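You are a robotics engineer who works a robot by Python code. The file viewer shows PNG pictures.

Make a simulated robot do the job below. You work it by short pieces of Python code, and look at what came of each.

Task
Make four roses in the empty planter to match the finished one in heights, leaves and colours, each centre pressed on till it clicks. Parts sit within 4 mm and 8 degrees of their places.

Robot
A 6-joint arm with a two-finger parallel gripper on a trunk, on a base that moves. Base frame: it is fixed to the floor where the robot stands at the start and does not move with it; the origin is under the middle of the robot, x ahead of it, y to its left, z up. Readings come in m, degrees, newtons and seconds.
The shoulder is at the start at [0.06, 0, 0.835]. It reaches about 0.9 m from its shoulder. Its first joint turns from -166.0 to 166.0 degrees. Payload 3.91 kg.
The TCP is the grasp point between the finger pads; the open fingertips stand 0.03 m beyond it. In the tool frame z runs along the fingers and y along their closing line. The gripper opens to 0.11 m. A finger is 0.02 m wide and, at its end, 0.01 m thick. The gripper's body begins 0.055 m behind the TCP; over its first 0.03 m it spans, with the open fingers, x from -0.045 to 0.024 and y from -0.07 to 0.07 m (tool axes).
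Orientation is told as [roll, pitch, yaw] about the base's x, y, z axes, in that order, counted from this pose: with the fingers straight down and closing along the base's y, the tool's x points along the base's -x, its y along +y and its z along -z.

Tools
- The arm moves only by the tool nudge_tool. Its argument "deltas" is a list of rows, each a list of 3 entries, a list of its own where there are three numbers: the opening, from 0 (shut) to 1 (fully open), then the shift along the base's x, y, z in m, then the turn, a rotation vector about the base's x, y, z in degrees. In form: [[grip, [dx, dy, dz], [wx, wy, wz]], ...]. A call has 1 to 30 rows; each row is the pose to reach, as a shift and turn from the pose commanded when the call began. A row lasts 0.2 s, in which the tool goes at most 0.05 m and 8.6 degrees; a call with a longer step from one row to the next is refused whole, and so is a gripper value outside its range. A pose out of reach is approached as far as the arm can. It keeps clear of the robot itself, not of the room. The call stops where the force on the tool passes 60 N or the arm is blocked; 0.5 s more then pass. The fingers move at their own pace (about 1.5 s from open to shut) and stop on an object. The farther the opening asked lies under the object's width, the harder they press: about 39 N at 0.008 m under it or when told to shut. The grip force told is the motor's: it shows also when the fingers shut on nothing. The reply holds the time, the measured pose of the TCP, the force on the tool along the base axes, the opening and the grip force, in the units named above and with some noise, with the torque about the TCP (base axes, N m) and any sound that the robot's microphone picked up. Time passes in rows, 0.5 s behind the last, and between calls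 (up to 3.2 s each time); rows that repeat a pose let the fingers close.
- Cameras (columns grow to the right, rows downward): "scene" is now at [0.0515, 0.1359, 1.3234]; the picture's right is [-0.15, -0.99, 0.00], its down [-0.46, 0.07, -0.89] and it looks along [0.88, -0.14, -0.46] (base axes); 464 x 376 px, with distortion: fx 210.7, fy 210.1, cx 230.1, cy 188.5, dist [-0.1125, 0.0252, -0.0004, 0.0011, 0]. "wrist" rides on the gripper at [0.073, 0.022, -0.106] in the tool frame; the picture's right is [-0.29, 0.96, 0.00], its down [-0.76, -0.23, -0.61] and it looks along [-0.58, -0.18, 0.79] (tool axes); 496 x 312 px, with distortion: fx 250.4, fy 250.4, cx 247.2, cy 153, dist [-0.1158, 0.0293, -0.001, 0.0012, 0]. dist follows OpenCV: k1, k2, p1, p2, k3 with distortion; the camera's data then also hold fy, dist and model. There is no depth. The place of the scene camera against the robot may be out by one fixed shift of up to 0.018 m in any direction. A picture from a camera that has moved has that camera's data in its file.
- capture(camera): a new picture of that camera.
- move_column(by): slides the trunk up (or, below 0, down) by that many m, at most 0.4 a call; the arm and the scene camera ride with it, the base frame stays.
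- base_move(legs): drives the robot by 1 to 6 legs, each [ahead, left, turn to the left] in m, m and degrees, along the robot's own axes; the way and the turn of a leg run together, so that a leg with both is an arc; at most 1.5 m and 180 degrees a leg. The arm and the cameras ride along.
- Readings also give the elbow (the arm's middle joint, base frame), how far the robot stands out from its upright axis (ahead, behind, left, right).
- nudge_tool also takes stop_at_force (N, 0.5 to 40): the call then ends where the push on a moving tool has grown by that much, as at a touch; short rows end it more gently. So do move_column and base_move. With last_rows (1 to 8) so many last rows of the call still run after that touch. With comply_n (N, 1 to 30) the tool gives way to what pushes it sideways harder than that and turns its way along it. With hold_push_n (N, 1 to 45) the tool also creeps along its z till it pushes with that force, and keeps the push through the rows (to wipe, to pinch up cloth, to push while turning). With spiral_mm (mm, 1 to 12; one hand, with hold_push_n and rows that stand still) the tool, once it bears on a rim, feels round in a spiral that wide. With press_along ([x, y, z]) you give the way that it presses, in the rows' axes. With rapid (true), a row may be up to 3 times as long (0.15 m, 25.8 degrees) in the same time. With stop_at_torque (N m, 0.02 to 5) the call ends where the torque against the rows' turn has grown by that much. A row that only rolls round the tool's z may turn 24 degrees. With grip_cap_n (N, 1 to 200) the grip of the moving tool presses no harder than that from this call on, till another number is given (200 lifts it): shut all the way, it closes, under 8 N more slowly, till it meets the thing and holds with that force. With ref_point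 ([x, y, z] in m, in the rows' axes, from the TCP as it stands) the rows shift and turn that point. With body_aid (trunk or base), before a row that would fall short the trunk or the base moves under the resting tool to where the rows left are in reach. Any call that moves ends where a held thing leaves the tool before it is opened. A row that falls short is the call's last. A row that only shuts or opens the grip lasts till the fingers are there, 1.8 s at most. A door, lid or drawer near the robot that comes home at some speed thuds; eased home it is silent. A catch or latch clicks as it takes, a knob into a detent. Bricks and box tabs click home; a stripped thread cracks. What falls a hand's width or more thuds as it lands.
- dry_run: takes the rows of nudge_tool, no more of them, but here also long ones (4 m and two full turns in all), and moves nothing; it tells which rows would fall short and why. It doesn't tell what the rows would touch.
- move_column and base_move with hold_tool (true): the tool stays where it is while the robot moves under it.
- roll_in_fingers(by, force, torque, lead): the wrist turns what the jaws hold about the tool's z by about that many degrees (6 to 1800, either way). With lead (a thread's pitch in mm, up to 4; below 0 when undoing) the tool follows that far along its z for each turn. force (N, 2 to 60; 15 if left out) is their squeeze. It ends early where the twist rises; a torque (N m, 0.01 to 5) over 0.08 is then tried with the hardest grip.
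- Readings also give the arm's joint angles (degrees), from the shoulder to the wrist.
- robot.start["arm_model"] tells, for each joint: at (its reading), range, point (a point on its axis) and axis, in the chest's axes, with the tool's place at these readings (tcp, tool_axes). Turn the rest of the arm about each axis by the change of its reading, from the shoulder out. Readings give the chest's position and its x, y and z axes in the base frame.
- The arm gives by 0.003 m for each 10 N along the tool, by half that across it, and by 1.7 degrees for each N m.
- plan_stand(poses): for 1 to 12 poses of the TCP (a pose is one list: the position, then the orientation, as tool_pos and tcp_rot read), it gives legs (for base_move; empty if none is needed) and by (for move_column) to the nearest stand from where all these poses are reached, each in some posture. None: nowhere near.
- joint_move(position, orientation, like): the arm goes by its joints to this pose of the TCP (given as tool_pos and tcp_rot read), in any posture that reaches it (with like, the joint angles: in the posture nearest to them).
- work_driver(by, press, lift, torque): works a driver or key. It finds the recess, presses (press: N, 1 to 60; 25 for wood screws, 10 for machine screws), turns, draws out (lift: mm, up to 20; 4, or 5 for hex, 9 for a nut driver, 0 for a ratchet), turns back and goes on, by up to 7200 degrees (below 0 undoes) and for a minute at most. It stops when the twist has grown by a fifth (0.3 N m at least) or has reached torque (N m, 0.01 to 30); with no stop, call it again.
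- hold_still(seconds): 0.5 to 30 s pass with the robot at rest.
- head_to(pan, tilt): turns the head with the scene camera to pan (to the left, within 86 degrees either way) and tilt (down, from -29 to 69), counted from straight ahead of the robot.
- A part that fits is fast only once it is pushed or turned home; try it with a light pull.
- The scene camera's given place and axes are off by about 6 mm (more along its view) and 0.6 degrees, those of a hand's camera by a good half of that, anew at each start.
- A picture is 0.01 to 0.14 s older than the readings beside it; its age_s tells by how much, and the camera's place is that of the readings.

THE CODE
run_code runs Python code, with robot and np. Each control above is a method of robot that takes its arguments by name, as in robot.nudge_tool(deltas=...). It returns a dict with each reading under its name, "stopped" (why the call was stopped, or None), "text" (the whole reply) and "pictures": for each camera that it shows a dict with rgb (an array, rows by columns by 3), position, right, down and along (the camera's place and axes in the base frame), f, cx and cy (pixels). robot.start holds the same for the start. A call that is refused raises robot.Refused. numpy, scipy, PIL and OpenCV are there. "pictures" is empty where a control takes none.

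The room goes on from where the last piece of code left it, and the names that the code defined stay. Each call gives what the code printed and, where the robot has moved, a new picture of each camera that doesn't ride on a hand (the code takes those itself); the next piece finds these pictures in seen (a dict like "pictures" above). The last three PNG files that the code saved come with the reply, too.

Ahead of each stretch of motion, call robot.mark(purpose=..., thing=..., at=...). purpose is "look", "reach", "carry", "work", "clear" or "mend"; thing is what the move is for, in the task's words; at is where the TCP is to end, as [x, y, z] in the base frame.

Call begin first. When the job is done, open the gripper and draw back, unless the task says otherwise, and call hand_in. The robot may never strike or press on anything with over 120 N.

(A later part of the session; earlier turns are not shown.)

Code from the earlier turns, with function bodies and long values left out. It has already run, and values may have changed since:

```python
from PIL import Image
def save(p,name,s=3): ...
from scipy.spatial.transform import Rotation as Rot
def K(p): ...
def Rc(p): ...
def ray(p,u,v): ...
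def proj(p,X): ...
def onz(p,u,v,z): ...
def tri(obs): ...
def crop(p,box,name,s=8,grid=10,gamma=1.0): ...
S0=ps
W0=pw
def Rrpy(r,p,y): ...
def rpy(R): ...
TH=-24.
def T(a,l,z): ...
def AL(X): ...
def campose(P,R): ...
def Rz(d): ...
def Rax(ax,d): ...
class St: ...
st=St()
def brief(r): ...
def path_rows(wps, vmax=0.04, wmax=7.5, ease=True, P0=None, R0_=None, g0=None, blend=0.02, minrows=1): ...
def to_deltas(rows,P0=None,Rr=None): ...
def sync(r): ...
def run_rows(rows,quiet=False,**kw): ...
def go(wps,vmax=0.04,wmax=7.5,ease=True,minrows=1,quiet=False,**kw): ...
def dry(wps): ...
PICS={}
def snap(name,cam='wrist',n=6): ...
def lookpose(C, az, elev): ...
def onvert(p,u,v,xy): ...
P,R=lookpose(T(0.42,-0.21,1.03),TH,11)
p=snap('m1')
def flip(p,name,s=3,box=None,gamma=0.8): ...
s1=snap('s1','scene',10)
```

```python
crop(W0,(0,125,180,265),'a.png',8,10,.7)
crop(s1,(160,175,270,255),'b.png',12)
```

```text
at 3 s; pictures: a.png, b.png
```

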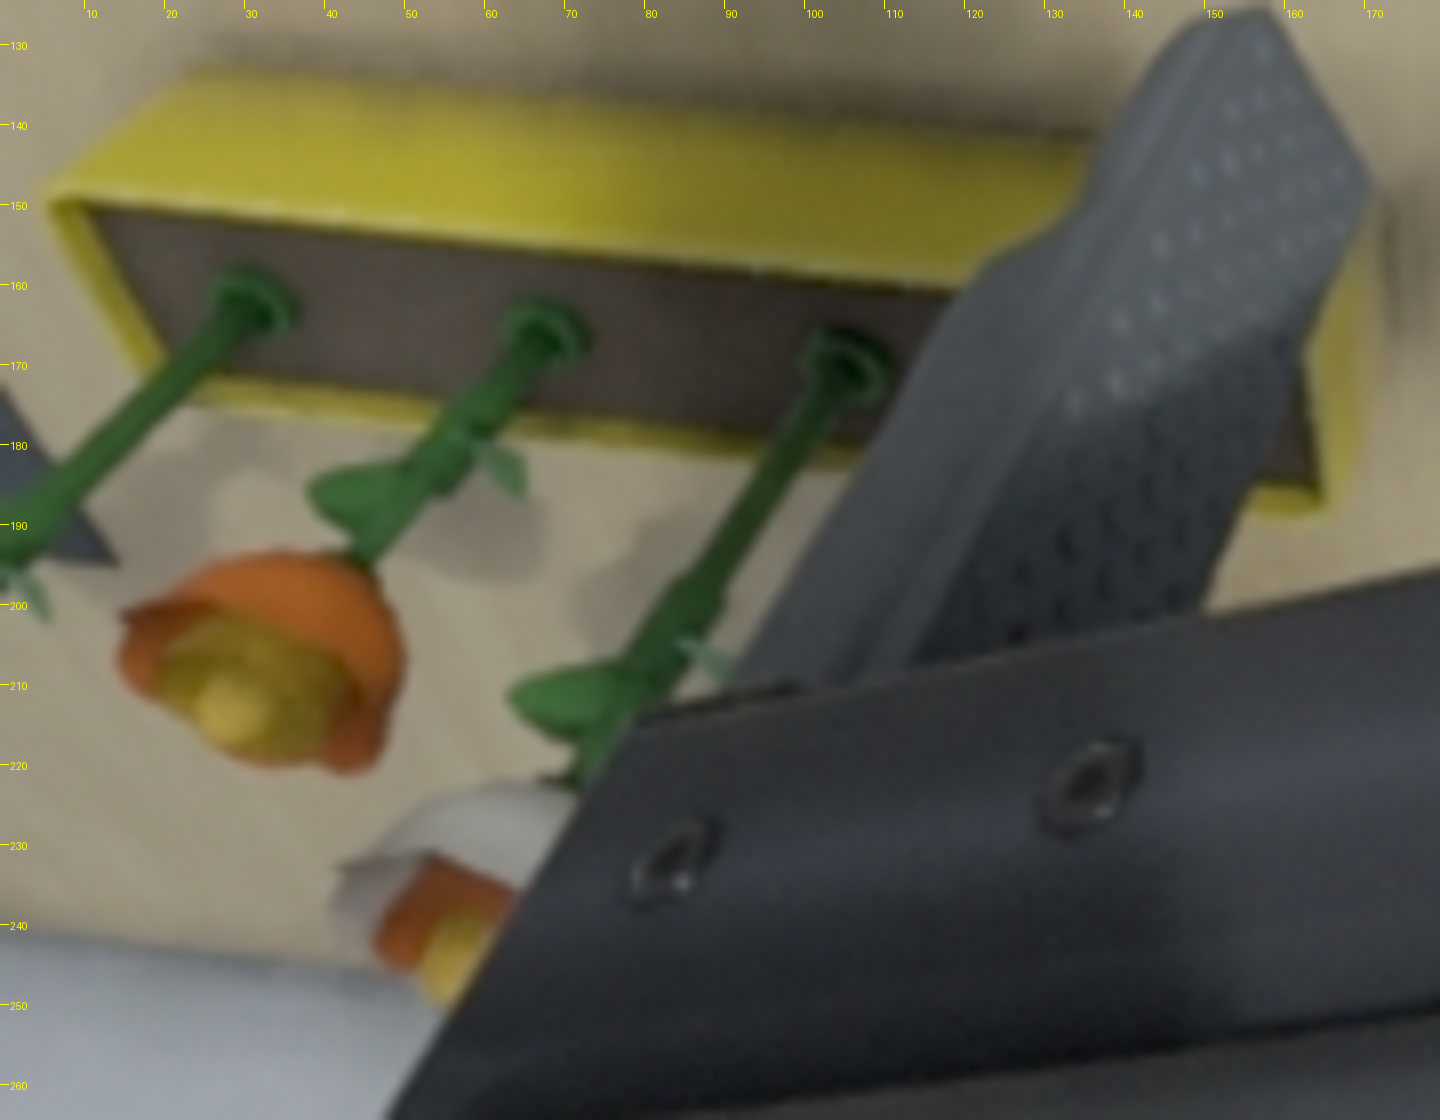

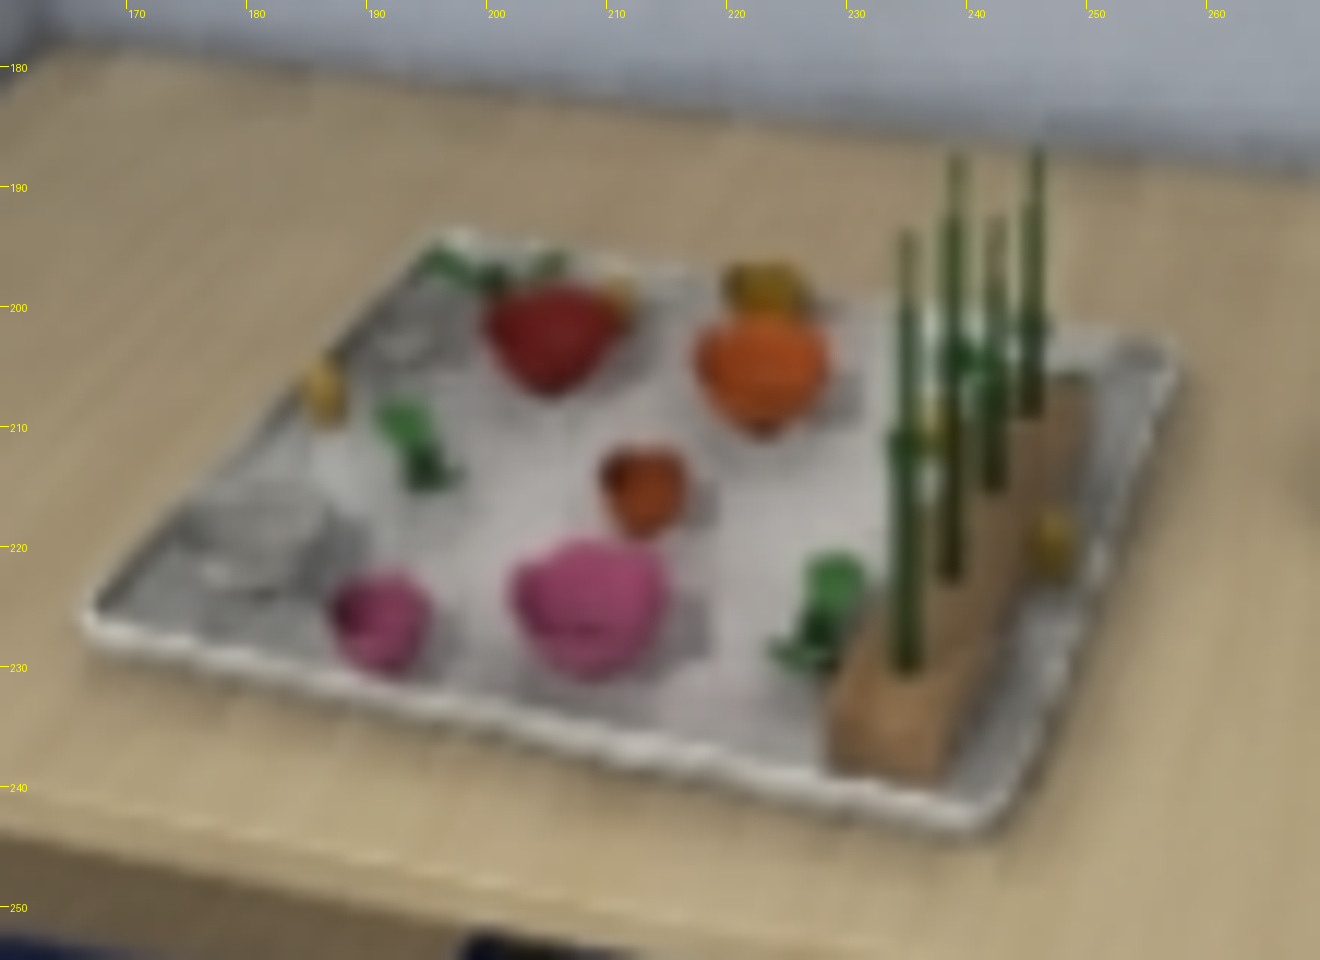

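```python
m1=PICS['m1']
MS={}
for n,a,b in [(4,(155.2,15.5),(31,163.5)),(3,(221.2,12.8),(67.4,166.5)),(2,(289.5,12.2),(104.9,170.6))]:
    X,e=tri([(m1,*a),(W0,*b)]); MS[n]=X; print(n,X,AL(X),e)
zs=np.mean([MS[n][2] for n in MS])
MS[1]=onz(m1,356.4,14.2,zs); print(1,MS[1],AL(MS[1]))
d=MS[1]-MS[4]; print('row az',np.degrees(np.arctan2(d[1],d[0])),np.linalg.norm(d)/3)
for n,a,b in [(3,(193.7,57),(37.9,185.8)),(2,(263.9,98),(62.9,211.6))]:
    X,e=tri([(m1,*a),(W0,*b)]); d=X-MS[n]; print(n,'tip',d,e,np.degrees(np.arctan2(d[1],d[0])),np.hypot(*d[:2]))
# symmetric tips
from scipy.optimize import least_squares
tips={4:((121,97.6),(169,88)),3:((193.7,57),(248.2,43.9)),2:((263.9,98),(327.6,87.4)),1:((331.1,59),(395.2,46.1))}
for n,(a,b) in tips.items():
    def f(x):
        d=np.array([np.cos(x[0]),np.sin(x[0]),0])*x[1]; c=np.array([*MS[n][:2],x[2]])
        return np.r_[proj(m1,c+d)-a,proj(m1,c-d)-b]
    s=least_squares(f,[-1.4,.04,.86]); print(n,np.degrees(s.x[0]),s.x[1:],s.fun)
for nm,(u,v) in dict(collar_bot=(293,68),sleeve_bot=(293.3,76),sleeve_top=(293.8,89),calyx_bot=(295.2,116.5),cupbot=(295.3,119),rim=(297,148.5),inner=(297,153),top=(296.3,161)).items():
    X,e=onvert(m1,u,v,MS[2]); print(nm,X[2],X[2]-zs,e)
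print('top short',onvert(m1,218,114,MS[3]))
for nm,(u0,u1,v) in dict(stem=(287,295.3,45),collar=(287,299,71),sleeve=(287.4,300.2,86),mid=(291.3,298,105),calyx=(287.8,302.6,117.5),rim=(268.5,326,148.5),cupmid=(273,319.5,134),inner=(279.5,314.5,149),centre=(290,304,152),sock=(280.3,298.5,12),hole=(283.5,295.5,12)).items():
    a=onvert(m1,u0,v,MS[2])[0];b=onvert(m1,u1,v,MS[2])[0]; print(nm,np.linalg.norm(a-b),a[2])
```

```text
4 [ 0.4806 -0.564   0.8117] [ 0.6685 -0.3198  0.8117] [0.0009 0.0009]
3 [ 0.5111 -0.4897  0.8118] [ 0.6661 -0.2395  0.8118] [0.0015 0.0015]
2 [ 0.5422 -0.4155  0.8128] [ 0.6643 -0.1591  0.8128] [0.001 0.001]
1 [ 0.5769 -0.342   0.8121] [ 0.6661 -0.0778  0.8121]
row az 66.56371653592248 0.08066712046764488
3 tip [-0.0073 -0.0297  0.0552] [0.0021 0.0021] -103.77412251795214 0.030591983014177246
2 tip [-0.0068 -0.031   0.1053] [0.0022 0.0022] -102.36978580106492 0.031715340498876414
4 -96.41462944649547 [0.0325 0.9145] [ 2.3522 -0.27    2.0994  0.6813]
3 -93.12770124225666 [0.034  0.8651] [ 0.1795 -0.0256  0.1632  0.0347]
2 -89.60888626470152 [0.0345 0.9171] [-0.2133  0.0735 -0.1975 -0.0478]
1 -88.18952151730696 [0.0349 0.865 ] [-0.126   0.0456 -0.1201 -0.01  ]
collar_bot 0.8877439262741087 0.07568301381274789 0.00011999280057885164
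sleeve_bot 0.8973831779703376 0.08532226550897681 5.2891253766375994e-06
sleeve_top 0.9126525143237754 0.10059160186241456 0.00016746771116492572
calyx_bot 0.943549937096001 0.13148902463464018 5.0817146086575255e-05
cupbot 0.9462708555054175 0.13420994304405665 6.189527961503623e-05
rim 0.9774876101503924 0.16542669768903162 0.00040964914133821494
inner 0.9821044698147496 0.17004355735338883 0.00023514799454739483
top 0.9902153949638292 0.17815448250246835 0.000755516036456132
top short (array([ 0.5111, -0.4896,  0.9403]), np.float64(6.424188710023575e-05))
stem 0.009251333134558669 0.858256960710081
collar 0.012928500259035313 0.8908221620644993
sleeve 0.013550710757393718 0.9086780400474409
mid 0.006954180871440767 0.9306192592451431
calyx 0.015164539579447887 0.9442326106711537
rim 0.056700632566063135 0.9769382402493472
cupmid 0.04660262647830854 0.9616941205423116
inner 0.03475441658775158 0.9775062747320241
centre 0.01391933953955664 0.9808362930562949
sock 0.021265754331015806 0.8124619244194946
hole 0.014033789749822617 0.8128130030214619
at 3 s; pictures: none, as the robot has not moved
```

```python
for n,uv in {1:(333.6,235.8),2:(356.3,238.6),3:(379,241.3),4:(402,243.8)}.items(): print(n,proj(s1,MS[n]),uv, AL(onz(s1,*uv,0.812)))
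print('empty',AL(onz(m1,413.3,86,.812)),[AL(onz(s1,u,v,.812)) for u,v in [(283,204),(300.6,206),(319,208.3)]])
print(AL(tri([(m1,413.3,86),(s1,283,204)])[0]))
for n,(u,v,z) in dict(trayNL=(167,226,.765),trayNR=(242,243,.765),trayFR=(258,204,.765),trayFL=(196,194,.765),edgeL=(104,229,.75),edgeM=(280,262.5,.75),edgeR=(400,283,.75),back=(165,178,.75),back2=(260,188,.75),
  stem0=(235,230,.785),stem1=(239,222,.785),stem2=(242,215,.785),stem3=(245.5,209,.785),leafFL=(200.5,198,.76),leaf2=(195,214,.76),leaf3=(227.5,227,.76),cenL=(186.5,207,.765),cenR=(247,220,.765),white=(180,220,.77)).items():
    print(n,AL(onz(s1,u,v,z)))
for n,(u,v,z) in dict(e=(0,280,.75),e2=(700,338,.75),e3=(1488,430,.75)).items():
    print(n,AL(onz(W0,u/3,v/3,z)))
print(st.last['text'])
```

```text
1 [334.5401 235.825 ] (333.6, 235.8) [ 0.6655 -0.0743  0.812 ]
2 [357.1492 239.1647] (356.3, 238.6) [ 0.668  -0.1571  0.812 ]
3 [379.3653 242.167 ] (379, 241.3) [ 0.6707 -0.2395  0.812 ]
4 [401.7168 244.8325] (402, 243.8) [ 0.6745 -0.3231  0.812 ]
empty [0.8506 0.1186 0.812 ] [array([0.8483, 0.123 , 0.812 ]), array([0.851 , 0.0435, 0.812 ]), array([ 0.8519, -0.0382,  0.812 ])]
[0.8555 0.1227 0.8086]
trayNL [0.613  0.5936 0.765 ]
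trayNR [0.596  0.2603 0.765 ]
trayFR [0.8948 0.2433 0.765 ]
trayFL [0.9095 0.5848 0.765 ]
edgeL [0.5277 0.8687 0.75  ]
edgeM [0.5465 0.1109 0.75  ]
edgeR [ 0.5416 -0.2885  0.75  ]
back [1.0805 0.8811 0.75  ]
back2 [1.1001 0.2609 0.75  ]
stem0 [0.6416 0.2995 0.785 ]
stem1 [0.6979 0.296  0.785 ]
stem2 [0.7518 0.2948 0.785 ]
stem3 [0.8036 0.2894 0.785 ]
leafFL [0.8834 0.5481 0.76  ]
leaf2 [0.737  0.5164 0.76  ]
leaf3 [0.6831 0.3426 0.76  ]
cenL [0.7751 0.5778 0.765 ]
cenR [0.7477 0.2706 0.765 ]
white [0.6623 0.5555 0.77  ]
e [ 0.5463 -0.3782  0.75  ]
e2 [0.5392 0.085  0.75  ]
e3 [0.5344 0.677  0.75  ]
t: 3.3
tool_pos: [0.414, -0.4113, 1.0009]
tcp_rot: [-14.5, -39.5, -1.8]
ft_force: [-0.6, 0.1, 1.3]
moment: [-0.02, 0.02, -0.01]
width: 0.1098
gripper_force: 0.0
joint angles: [57.4, 18.7, 0.0, 72.0, 26.3, 55.7, -58.8]
elbow: [0.1084, -0.0771, 1.1865]
joints allow a turn about the tool's z of: [230.0, -110.0]
trunk travel left (down, up): [-0.275, 0.315]
robot x, y, heading: [-0.0013, 0.0006, -0.3]
stands out: [0.451, 0.296, 0.296, 0.484]
chest position: [0.0005, 0.0004, 0.8349]
chest axes: [[1.0, 0.0, -0.0002], [0.0, 1.0, 0.0002], [0.0002, -0.0002, 1.0]]
head pan, tilt: [-8.9, 27.7]
at 3 s; pictures: none, as the robot has not moved
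```

```python
print(AL(tri([(S0,398/3,832/3),(W0,1362/3,297/3)])[0]),AL(tri([(S0,441/3,943/3),(W0,1215/3,203/3)])[0]))
AM=robot.start['arm_model']
def fk(q):
    Tm=np.eye(4)
    for i in range(7):
        ax=np.array(AM['axis'][i]);
        if np.linalg.norm(ax)<.5: continue
        R=Rax(ax,q[i]-AM['at'][i]); p=np.array(AM['point'][i]); M=np.eye(4); M[:3,:3]=R; M[:3,3]=p-R@p; Tm=Tm@M
    return Tm[:3,:3]@np.array(AM['tcp'])+Tm[:3,3], Tm[:3,:3]@np.array(AM['tool_axes']).T
print(fk(st.last['joint angles'])[0]+st.last['chest position'],st.last['tool_pos'])
def ik(P,R,chest,head,q0=None):
    H=Rz(head); Pc=H.T@(np.array(P)-chest); Rcx=H.T@R
    idx=[0,1,3,4,5,6]
    az=-np.degrees(np.arctan2(Pc[1],Pc[0]-.06))
    if q0 is None: q0=[az,50,0,50,0,80,(-az-rpy(Rcx)[2]+180)%360-180]
    def f(x):
        q=np.zeros(7);q[idx]=x;p,r=fk(q); return np.r_[(p-Pc)*10,Rot.from_matrix(r@Rcx.T).as_rotvec()]
    lo=np.array(AM['range'])[idx,0];hi=np.array(AM['range'])[idx,1]
    s=least_squares(f,np.clip(np.array(q0,float)[idx],lo+1,hi-1),bounds=(lo,hi)); return s.x.round(1),np.linalg.norm(s.fun).round(4)
for zc in (1.03,1.08):
  ch=T(.228,.225,zc)
  for X in [(.883,.548,.79),(.883,.548,.86),(.84,.57,.80),(.852,-.118,.92),(.852,-.118,1.06),(.64,.3,.95),(.64,.3,1.08),(.63,.45,.79)]:
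    print(zc,X,ik(T(*X),Rrpy(0,0,-24),ch,-23.5))
```

```text
[0.559  0.8349 0.4133] [0.5674 0.8438 0.054 ]
[ 0.413  -0.4124  1.0022] [0.414, -0.4113, 1.0009]
1.03 (0.883, 0.548, 0.79) (array([-28. ,  83.1,  20.6,  -0. ,  76.3,  28.5]), np.float64(0.0))
1.03 (0.883, 0.548, 0.86) (array([-28. ,  77.2,  20.6,  -0. ,  82.2,  28.5]), np.float64(0.0))
1.03 (0.84, 0.57, 0.8) (array([-31.5,  75.9,  34.2,  -0. ,  70. ,  32. ]), np.float64(0.0))
1.03 (0.852, -0.118, 0.92) (array([ 31.8,  69. ,  26.7,  -0. ,  84.3, -31.3]), np.float64(0.0))
1.03 (0.852, -0.118, 1.06) (array([ 31.8,  69.4,   2. ,  -0. , 108.1, -31.3]), np.float64(0.0098))
1.03 (0.64, 0.3, 0.95) (array([-11.5,  21.9, 104.6,  -0. ,  53.5,  12. ]), np.float64(0.0))
1.03 (0.64, 0.3, 1.08) (array([-11.5,  11.1,  92.5,  -0. ,  76.4,  12. ]), np.float64(0.0))
1.03 (0.63, 0.45, 0.79) (array([-32.8,  48.5,  98.7,  -0. ,  32.7,  33.3]), np.float64(0.0))
1.08 (0.883, 0.548, 0.79) (array([-28. ,  88.7,  17.7,  -0. ,  73.6,  28.5]), np.float64(0.0))
1.08 (0.883, 0.548, 0.86) (array([-28. ,  81.2,  21.1,  -0. ,  77.7,  28.5]), np.float64(0.0))
1.08 (0.84, 0.57, 0.8) (array([-31.5,  81. ,  32.5,  -0. ,  66.5,  32. ]), np.float64(0.0))
1.08 (0.852, -0.118, 0.92) (array([ 31.8,  72.1,  29.4,  -0. ,  78.6, -31.3]), np.float64(0.0))
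1.08 (0.852, -0.118, 1.06) (array([ 31.8,  67.1,  15.3,  -0. ,  97.7, -31.3]), np.float64(0.0))
1.08 (0.64, 0.3, 0.95) (array([-11.5,  28.2, 107.2,  -0. ,  44.6,  12. ]), np.float64(0.0))
1.08 (0.64, 0.3, 1.08) (array([-11.5,  14.3,  98.1,  -0. ,  67.7,  12. ]), np.float64(0.0))
1.08 (0.63, 0.45, 0.79) (array([-32.8,  56. ,  97.3,  -0. ,  26.7,  33.3]), np.float64(0.0))
at 3 s; pictures: none, as the robot has not moved
```

```python
tgt=T(.225,.222,0); th=-23.5
leg=Rz(-th/2)@tgt/np.sinc(th/2/180)
print(leg)
robot.mark(purpose='reach',thing='stand at the table between tray and empty planter',at=list(tgt+Rz(th)@np.array([.414,-.411,1.26])))
r=robot.move_column(by=0.26); brief(r)
m2=snap('m2')
r=robot.base_move(legs=[[float(leg[0]),float(leg[1]),th]]); print(r['text']); sync(r); st.last=r
m3=snap('m3'); s2=snap('s2','scene',10)
crop(m2,(0,0,496,312),'a.png',3,20,.8);crop(m3,(0,0,496,312),'b.png',3,20,.8);crop(s2,(0,0,464,376),'c.png',3,20,.8)
```

```text
[0.2689 0.1704 0.    ]
{'t': 7.0, 'tool_pos': [0.4129, -0.4132, 1.26], 'tcp_rot': [-14.4, -39.3, -1.9], 'ft_force': [-0.5, -0.1, 0.2], 'moment': [0.0, 0.0, -0.01], 'width': 0.1098, 'gripper_force': 0.0, 'joint angles': [57.4, 18.9, 0.0, 72.0, 26.4, 55.5, -58.8], 'stopped': None}
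t: 9.2
tool_pos: [0.5016, -0.4363, 1.2596]
tcp_rot: [-14.4, -39.3, -26.2]
ft_force: [-1.3, 0.1, -0.1]
moment: [0.02, -0.01, 0.0]
width: 0.1098
gripper_force: 0.1
joint angles: [57.4, 18.8, 0.0, 72.0, 26.3, 55.7, -58.8]
elbow: [0.3641, -0.0033, 1.4513]
trunk travel left (down, up): [-0.535, 0.055]
robot x, y, heading: [0.2952, 0.1129, -24.3]
stands out: [0.451, 0.296, 0.296, 0.485]
chest position: [0.2936, 0.1105, 1.0946]
chest axes: [[0.912, -0.4101, 0.0001], [0.4101, 0.912, 0.0005], [-0.0003, -0.0004, 1.0]]
head pan, tilt: [-8.9, 27.7]
at 9 s; pictures: scene, a.png, b.png, c.png
```

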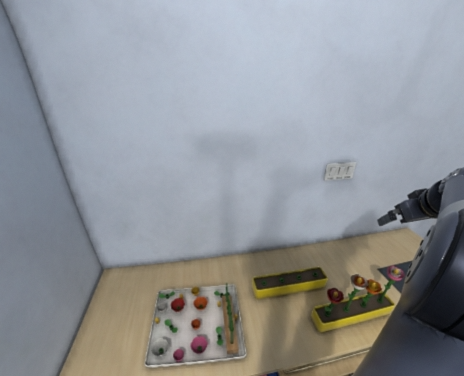

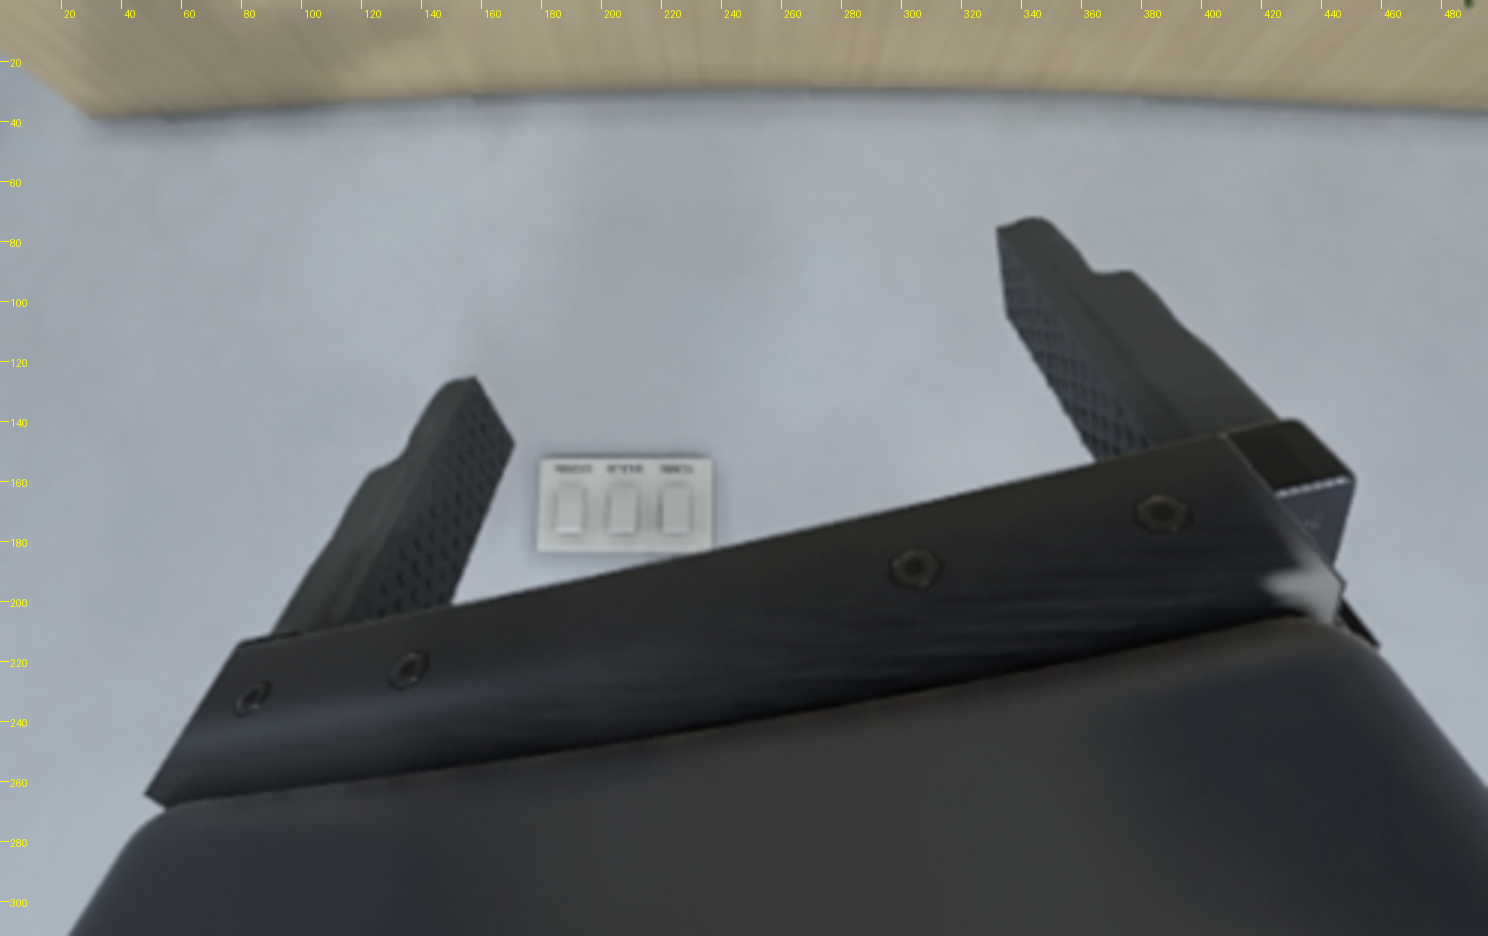

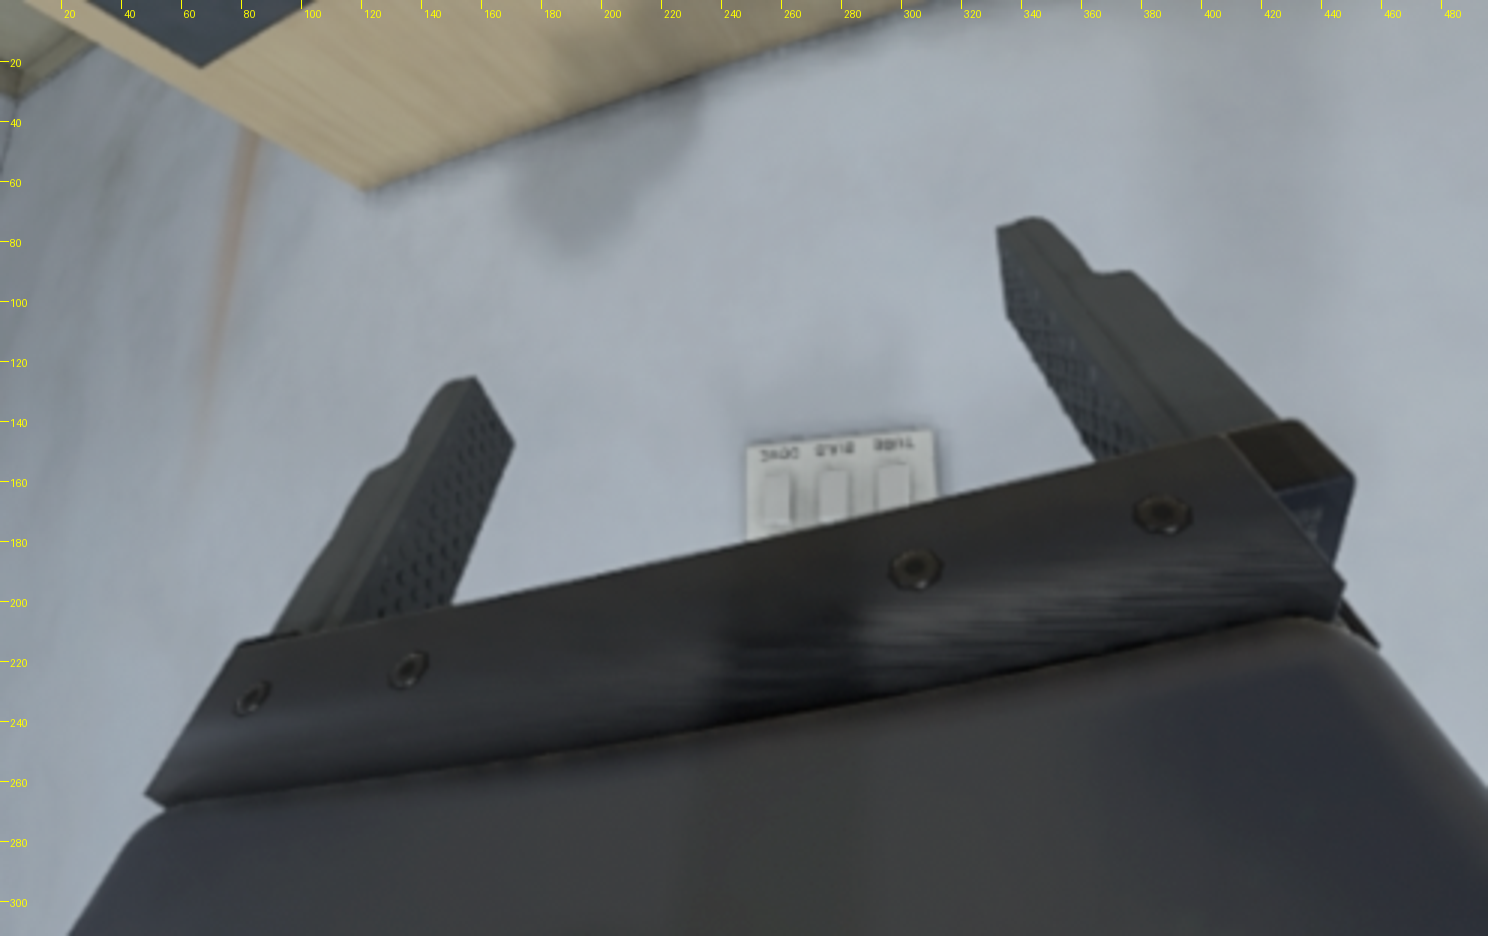

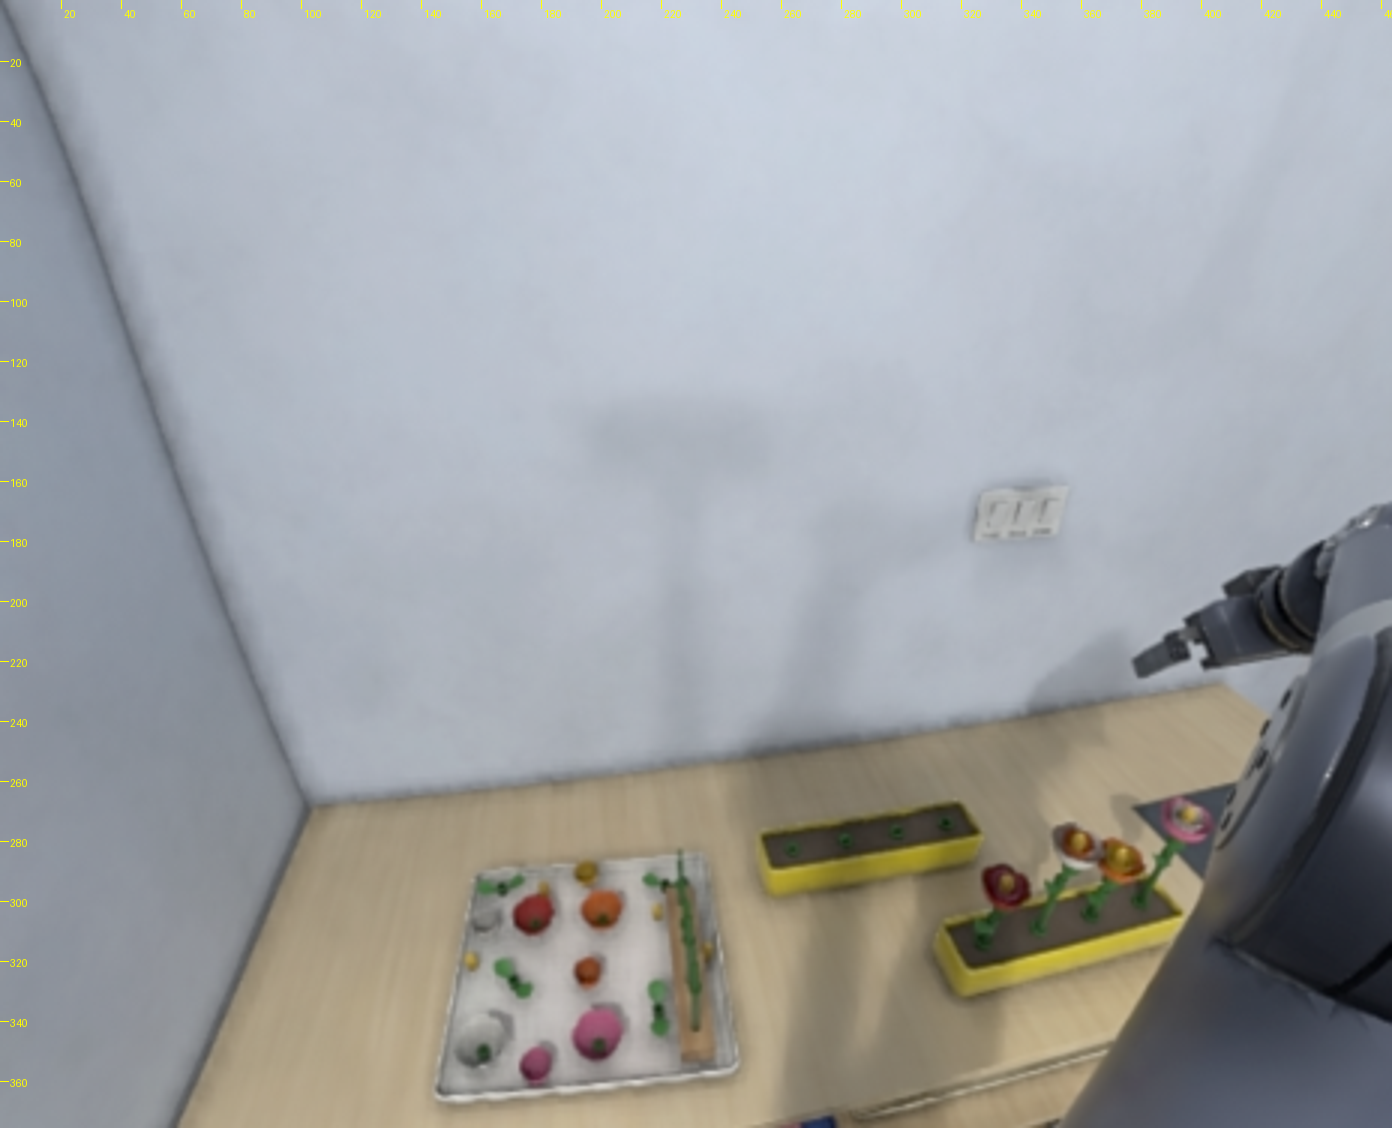

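```python
robot.mark(purpose='look',thing='tray and planters',at=list(st.P))
r=robot.head_to(pan=-6,tilt=55); brief(r)
s3=snap('s3','scene',12)
crop(s3,(120,130,420,270),'a.png',5,20,.9)
print(s3['position'])
```

```text
{'t': 10.5, 'tool_pos': [0.5012, -0.4371, 1.2607], 'tcp_rot': [-14.4, -39.4, -26.0], 'ft_force': [-0.1, -0.6, -0.1], 'moment': [0.02, 0.0, 0.03], 'width': 0.1098, 'gripper_force': 0.0, 'joint angles': [57.4, 18.9, 0.0, 71.9, 26.3, 55.7, -58.8], 'stopped': None}
[0.3765 0.2303 1.5354]
at 11 s; pictures: scene, a.png
```

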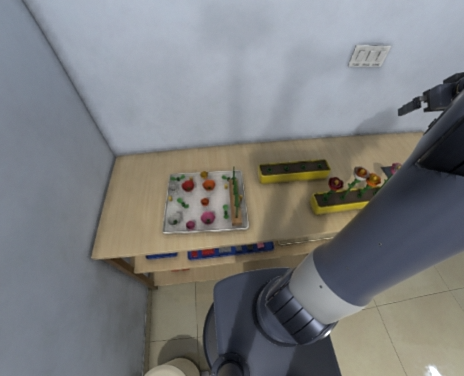

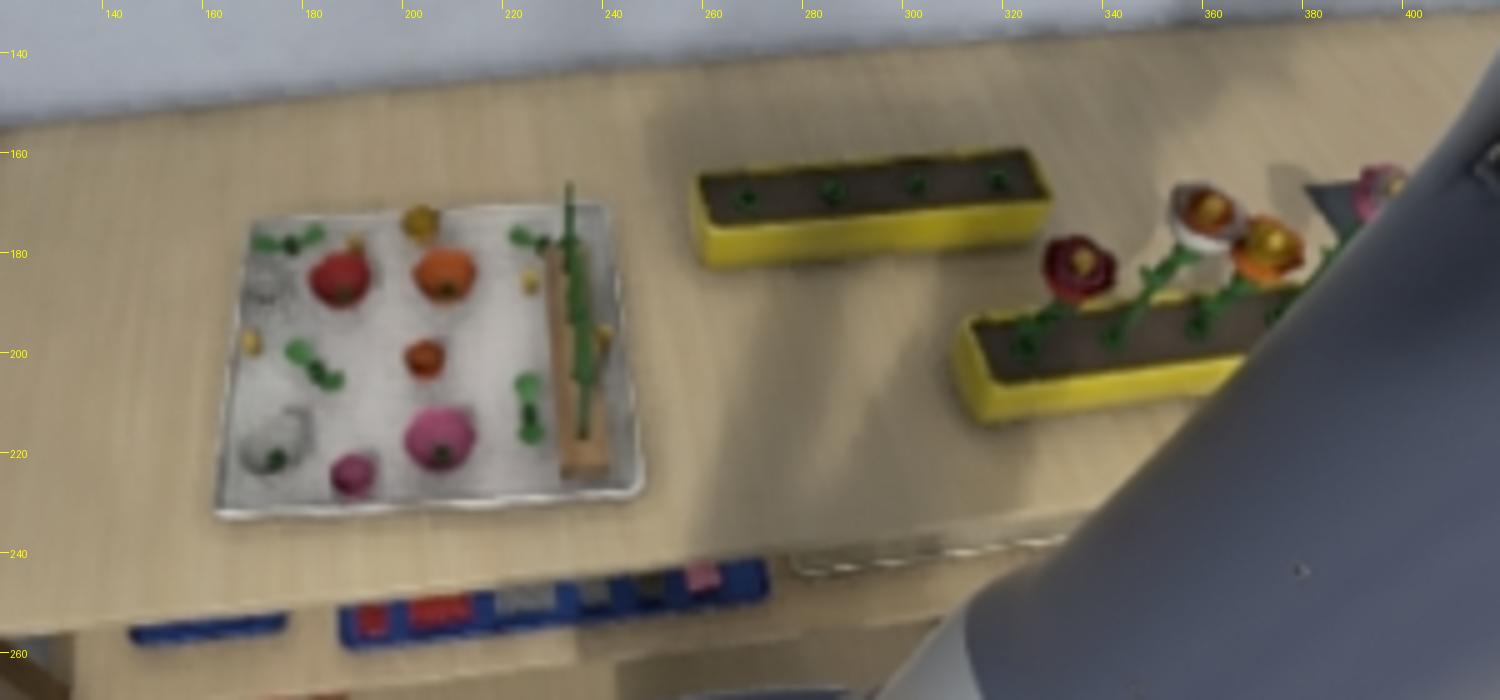

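```python
def c5(X,Y): return (120+X/5-.5,130+Y/5-.5)
def c12(X,Y): return (160+X/12-.5,175+Y/12-.5)
obs=dict(red=((340,278),(552,330)),orange=((445,274),(765,368)),pink=((440,438),(590,603)),white=((270,443),(250,540)),
 i_yel=((420,222),(765,290)),i_or=((424,358),(646,485)),i_pink=((353,474),(380,620)),i_wh=((268,288),(408,335)),
 cL=((252,342),(325,390)),cB=((355,243),(618,295)),cM=((530,282),(935,430)),cR=((604,338),(1052,545)),
 lfFL=((291,245),(490,280)),lf2=((317,374),(425,470)),lf3=((529,412),(818,630)),stem3top=((570,184),(1036,145)),stem0base=((584,435),(906,668)))
RP={}
for n,(a,b) in obs.items():
    X,e=tri([(s3,*c5(*a)),(s1,*c12(*b))]); RP[n]=X; print(n,AL(X),e[0].round(4))
for a in [(747,197),(833,191),(916,186),(998,181)]: print(AL(onz(s3,*c5(*a),.81)))
for a in [(1025,343),(1114,333),(1198,324)]: print(AL(onz(s3,*c5(*a),.81)))
def preview(P,R,pts,name,base=None):
    from PIL import ImageDraw
    q=campose(P,R); im=crop(base or m2,(0,0,496,312),None,2,0); d=ImageDraw.Draw(im)
    for i,X in enumerate(pts):
        u,v=proj(q,X); d.ellipse([2*u-4,2*v-4,2*u+4,2*v+4],fill=(255,0,0)); d.text((2*u+6,2*v),str(i),fill=(255,255,0))
    im.save(name)
ES=[T(.852,l,.812) for l in (.122,.042,-.038,-.118)]
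lv=[MS[1]+[0,0,.053],MS[2]+[0,0,.103],MS[3]+[0,0,.053],MS[4]+[0,0,.103],MS[1]+[0,0,.115],MS[2]+[0,0,.165]]
PA,RA=T(.64,-.03,1.10),Rrpy(0,0,-15)
preview(PA,RA,ES+lv,'a.png')
PB,RB=T(.785,.04,.97),Rrpy(0,0,-7)
preview(PB,RB,ES,'b.png')
```

```text
red [0.8137 0.4919 0.7849] 0.0004
orange [0.8072 0.3988 0.7858] 0.0004
pink [0.6437 0.4117 0.7875] 0.0006
white [0.6588 0.5504 0.7765] 0.0008
i_yel [0.8728 0.4189 0.7815] 0.0007
i_or [0.7256 0.421  0.7799] 0.0006
i_pink [0.6223 0.4819 0.7812] 0.0004
i_wh [0.8233 0.5612 0.7659] 0.0003
cL [0.76   0.5695 0.7756] 0.0004
cB [0.8569 0.4793 0.7787] 0.0008
cM [0.7964 0.3255 0.7764] 0.0007
cR [0.7301 0.2674 0.7783] 0.0005
lfFL [0.8655 0.5405 0.7724] 0.0004
lf2 [0.7265 0.5129 0.769 ] 0.0013
lf3 [0.6688 0.338  0.7717] 0.0002
stem3top [0.7954 0.2908 0.9062] 0.0002
stem0base [0.6325 0.2974 0.7916] 0.0001
[0.8461 0.1224 0.81  ]
[0.845  0.0421 0.81  ]
[ 0.8432 -0.037   0.81  ]
[ 0.8415 -0.1172  0.81  ]
[ 0.6657 -0.0766  0.81  ]
[ 0.6664 -0.1585  0.81  ]
[ 0.6666 -0.2386  0.81  ]
at 11 s; pictures: a.png, b.png
```

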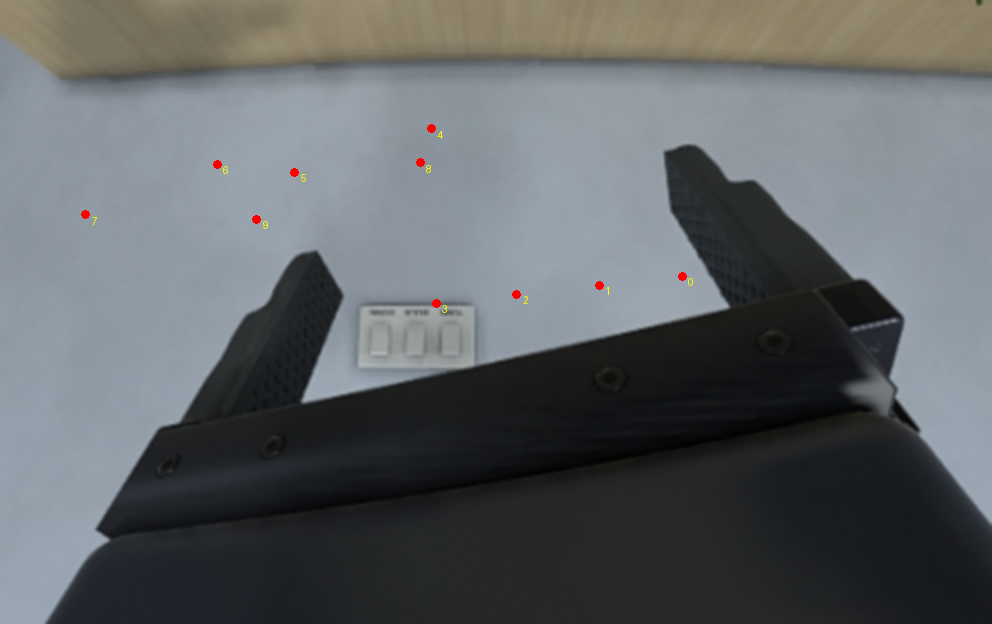

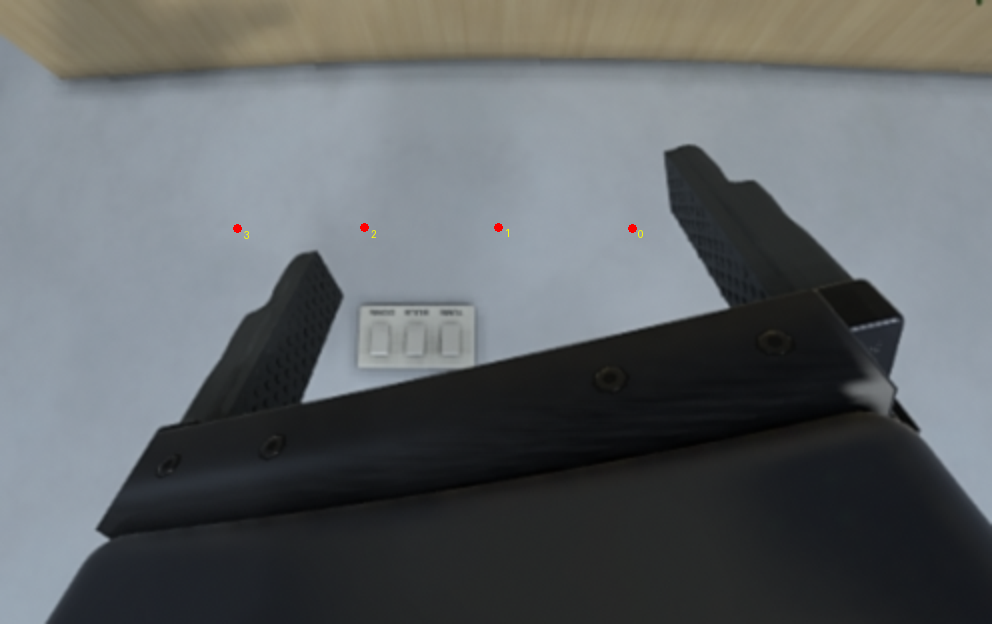

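```python
robot.mark(purpose='look',thing='finished planter and empty planter, on the way to the stems',at=list(PB))
r=go([(PA,RA,1)])
mA=snap('mA')
print(mA['position']-campose(PA,RA)['position'])
r=go([(PB,RB,1)])
mB=snap('mB')
print(mB['position']-campose(PB,RB)['position'])
crop(mA,(10,30,260,160),'a.png',6,10,.7);crop(mA,(190,110,390,190),'b.png',7,10,.7);crop(mB,(70,70,370,160),'c.png',5,10,.7)
```

```text
{'t': 13.2, 'tool_pos': [0.5743, -0.2868, 1.101], 'tcp_rot': [-0.2, -0.2, -14.9], 'ft_force': [-0.9, -0.2, 0.0], 'moment': [0.0, 0.0, -0.01], 'width': 0.1098, 'gripper_force': 0.0, 'joint angles': [34.7, 24.3, 0.0, 83.6, 0.0, 71.8, -43.9], 'stopped': None}
   ["joints allow a turn about the tool's z of: [210.0, -120.0]"]
   err mm [1.833  0.9178 1.    ]
[ 0.001  -0.0001  0.0002]
{'t': 15.7, 'tool_pos': [0.7327, -0.2823, 0.9714], 'tcp_rot': [0.3, -0.2, -7.0], 'ft_force': [0.2, 1.0, 0.1], 'moment': [0.03, 0.01, 0.02], 'width': 0.1098, 'gripper_force': 0.0, 'joint angles': [19.7, 47.7, 0.0, 70.2, 0.4, 62.1, -37.0], 'stopped': None}
   ["joints allow a turn about the tool's z of: [210.0, -130.0]"]
   err mm [-0.7026  0.4464  1.4   ]
[-0.0008 -0.0013  0.0014]
at 16 s; pictures: scene, a.png, b.png, c.png
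```

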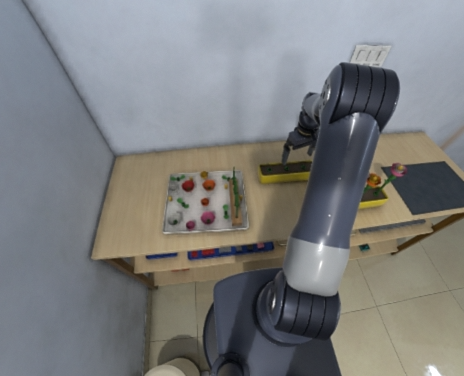

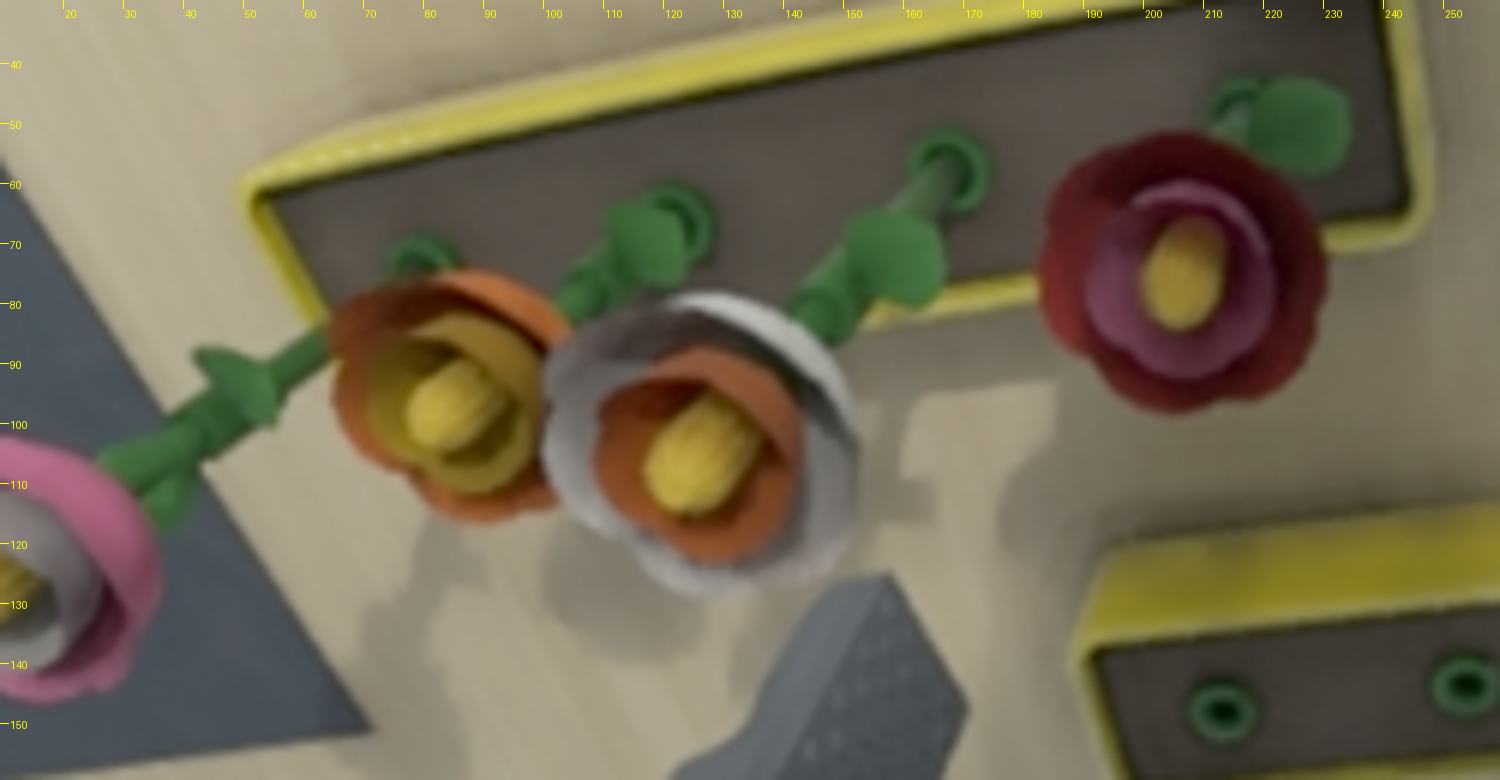

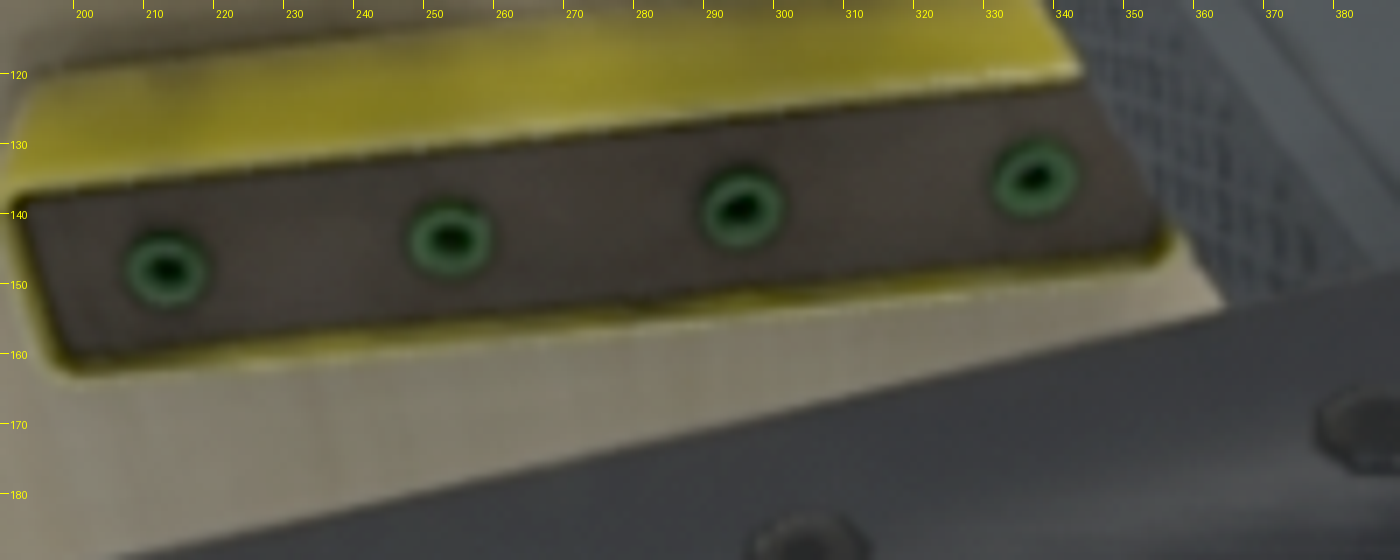

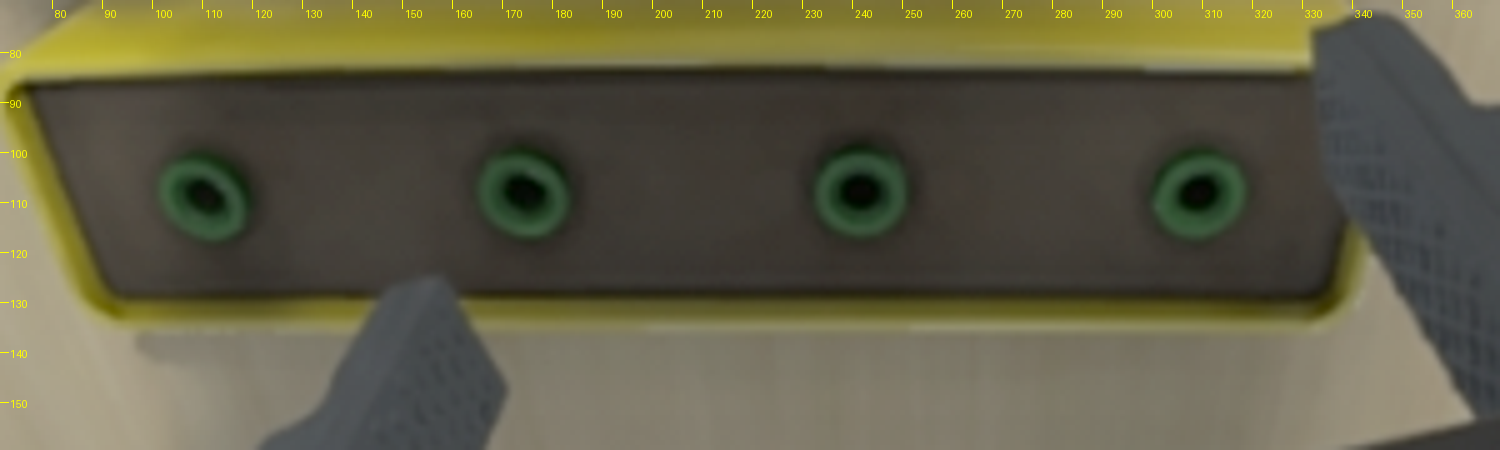

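```python
q=campose(np.zeros(3),np.eye(3))
for y in (-.0549,.0549):
    for x in (.01,-.01): print(x,y,proj(q,[x,y,.03]))
im1=crop(m2,(130,115,185,210),None,10,5,.6); im2=crop(m2,(320,62,375,157),None,10,5,.6)
im=Image.new('RGB',(1100,950)); im.paste(im1,(0,0)); im.paste(im2,(550,0)); im.save('a.png')
def cc(x0,y0,s): return lambda X,Y:(x0+X/s-.5,y0+Y/s-.5)
fA=cc(190,110,7);fB=cc(70,70,5)
for a,b in zip([(1035,180),(741,210),(451,241),(166,272)],[(1199,195),(861,194),(524,195),(203,199)]):
    X,e=tri([(mA,*fA(*a)),(mB,*fB(*b))]); print(AL(X),e,AL(onz(mB,*fB(*b),.812)),AL(onz(mA,*fA(*a),.812)))
```

```text
0.01 -0.0549 [161.4534 126.2795]
-0.01 -0.0549 [175.3533 150.1597]
0.01 0.0549 [335.4134  78.2775]
-0.01 0.0549 [338.52   108.5567]
[0.8388 0.1106 0.8243] [0.0005 0.0005] [0.8453 0.1136 0.812 ] [0.8476 0.1153 0.812 ]
[0.8411 0.0336 0.8202] [0. 0.] [0.8454 0.0334 0.812 ] [0.8469 0.0347 0.812 ]
[ 0.8417 -0.0447  0.8187] [0.0001 0.0001] [ 0.845  -0.0467  0.812 ] [ 0.8466 -0.0452  0.812 ]
[ 0.8426 -0.1243  0.8167] [0.0004 0.0004] [ 0.8446 -0.1269  0.812 ] [ 0.8464 -0.1258  0.812 ]
at 16 s; pictures: a.png
```

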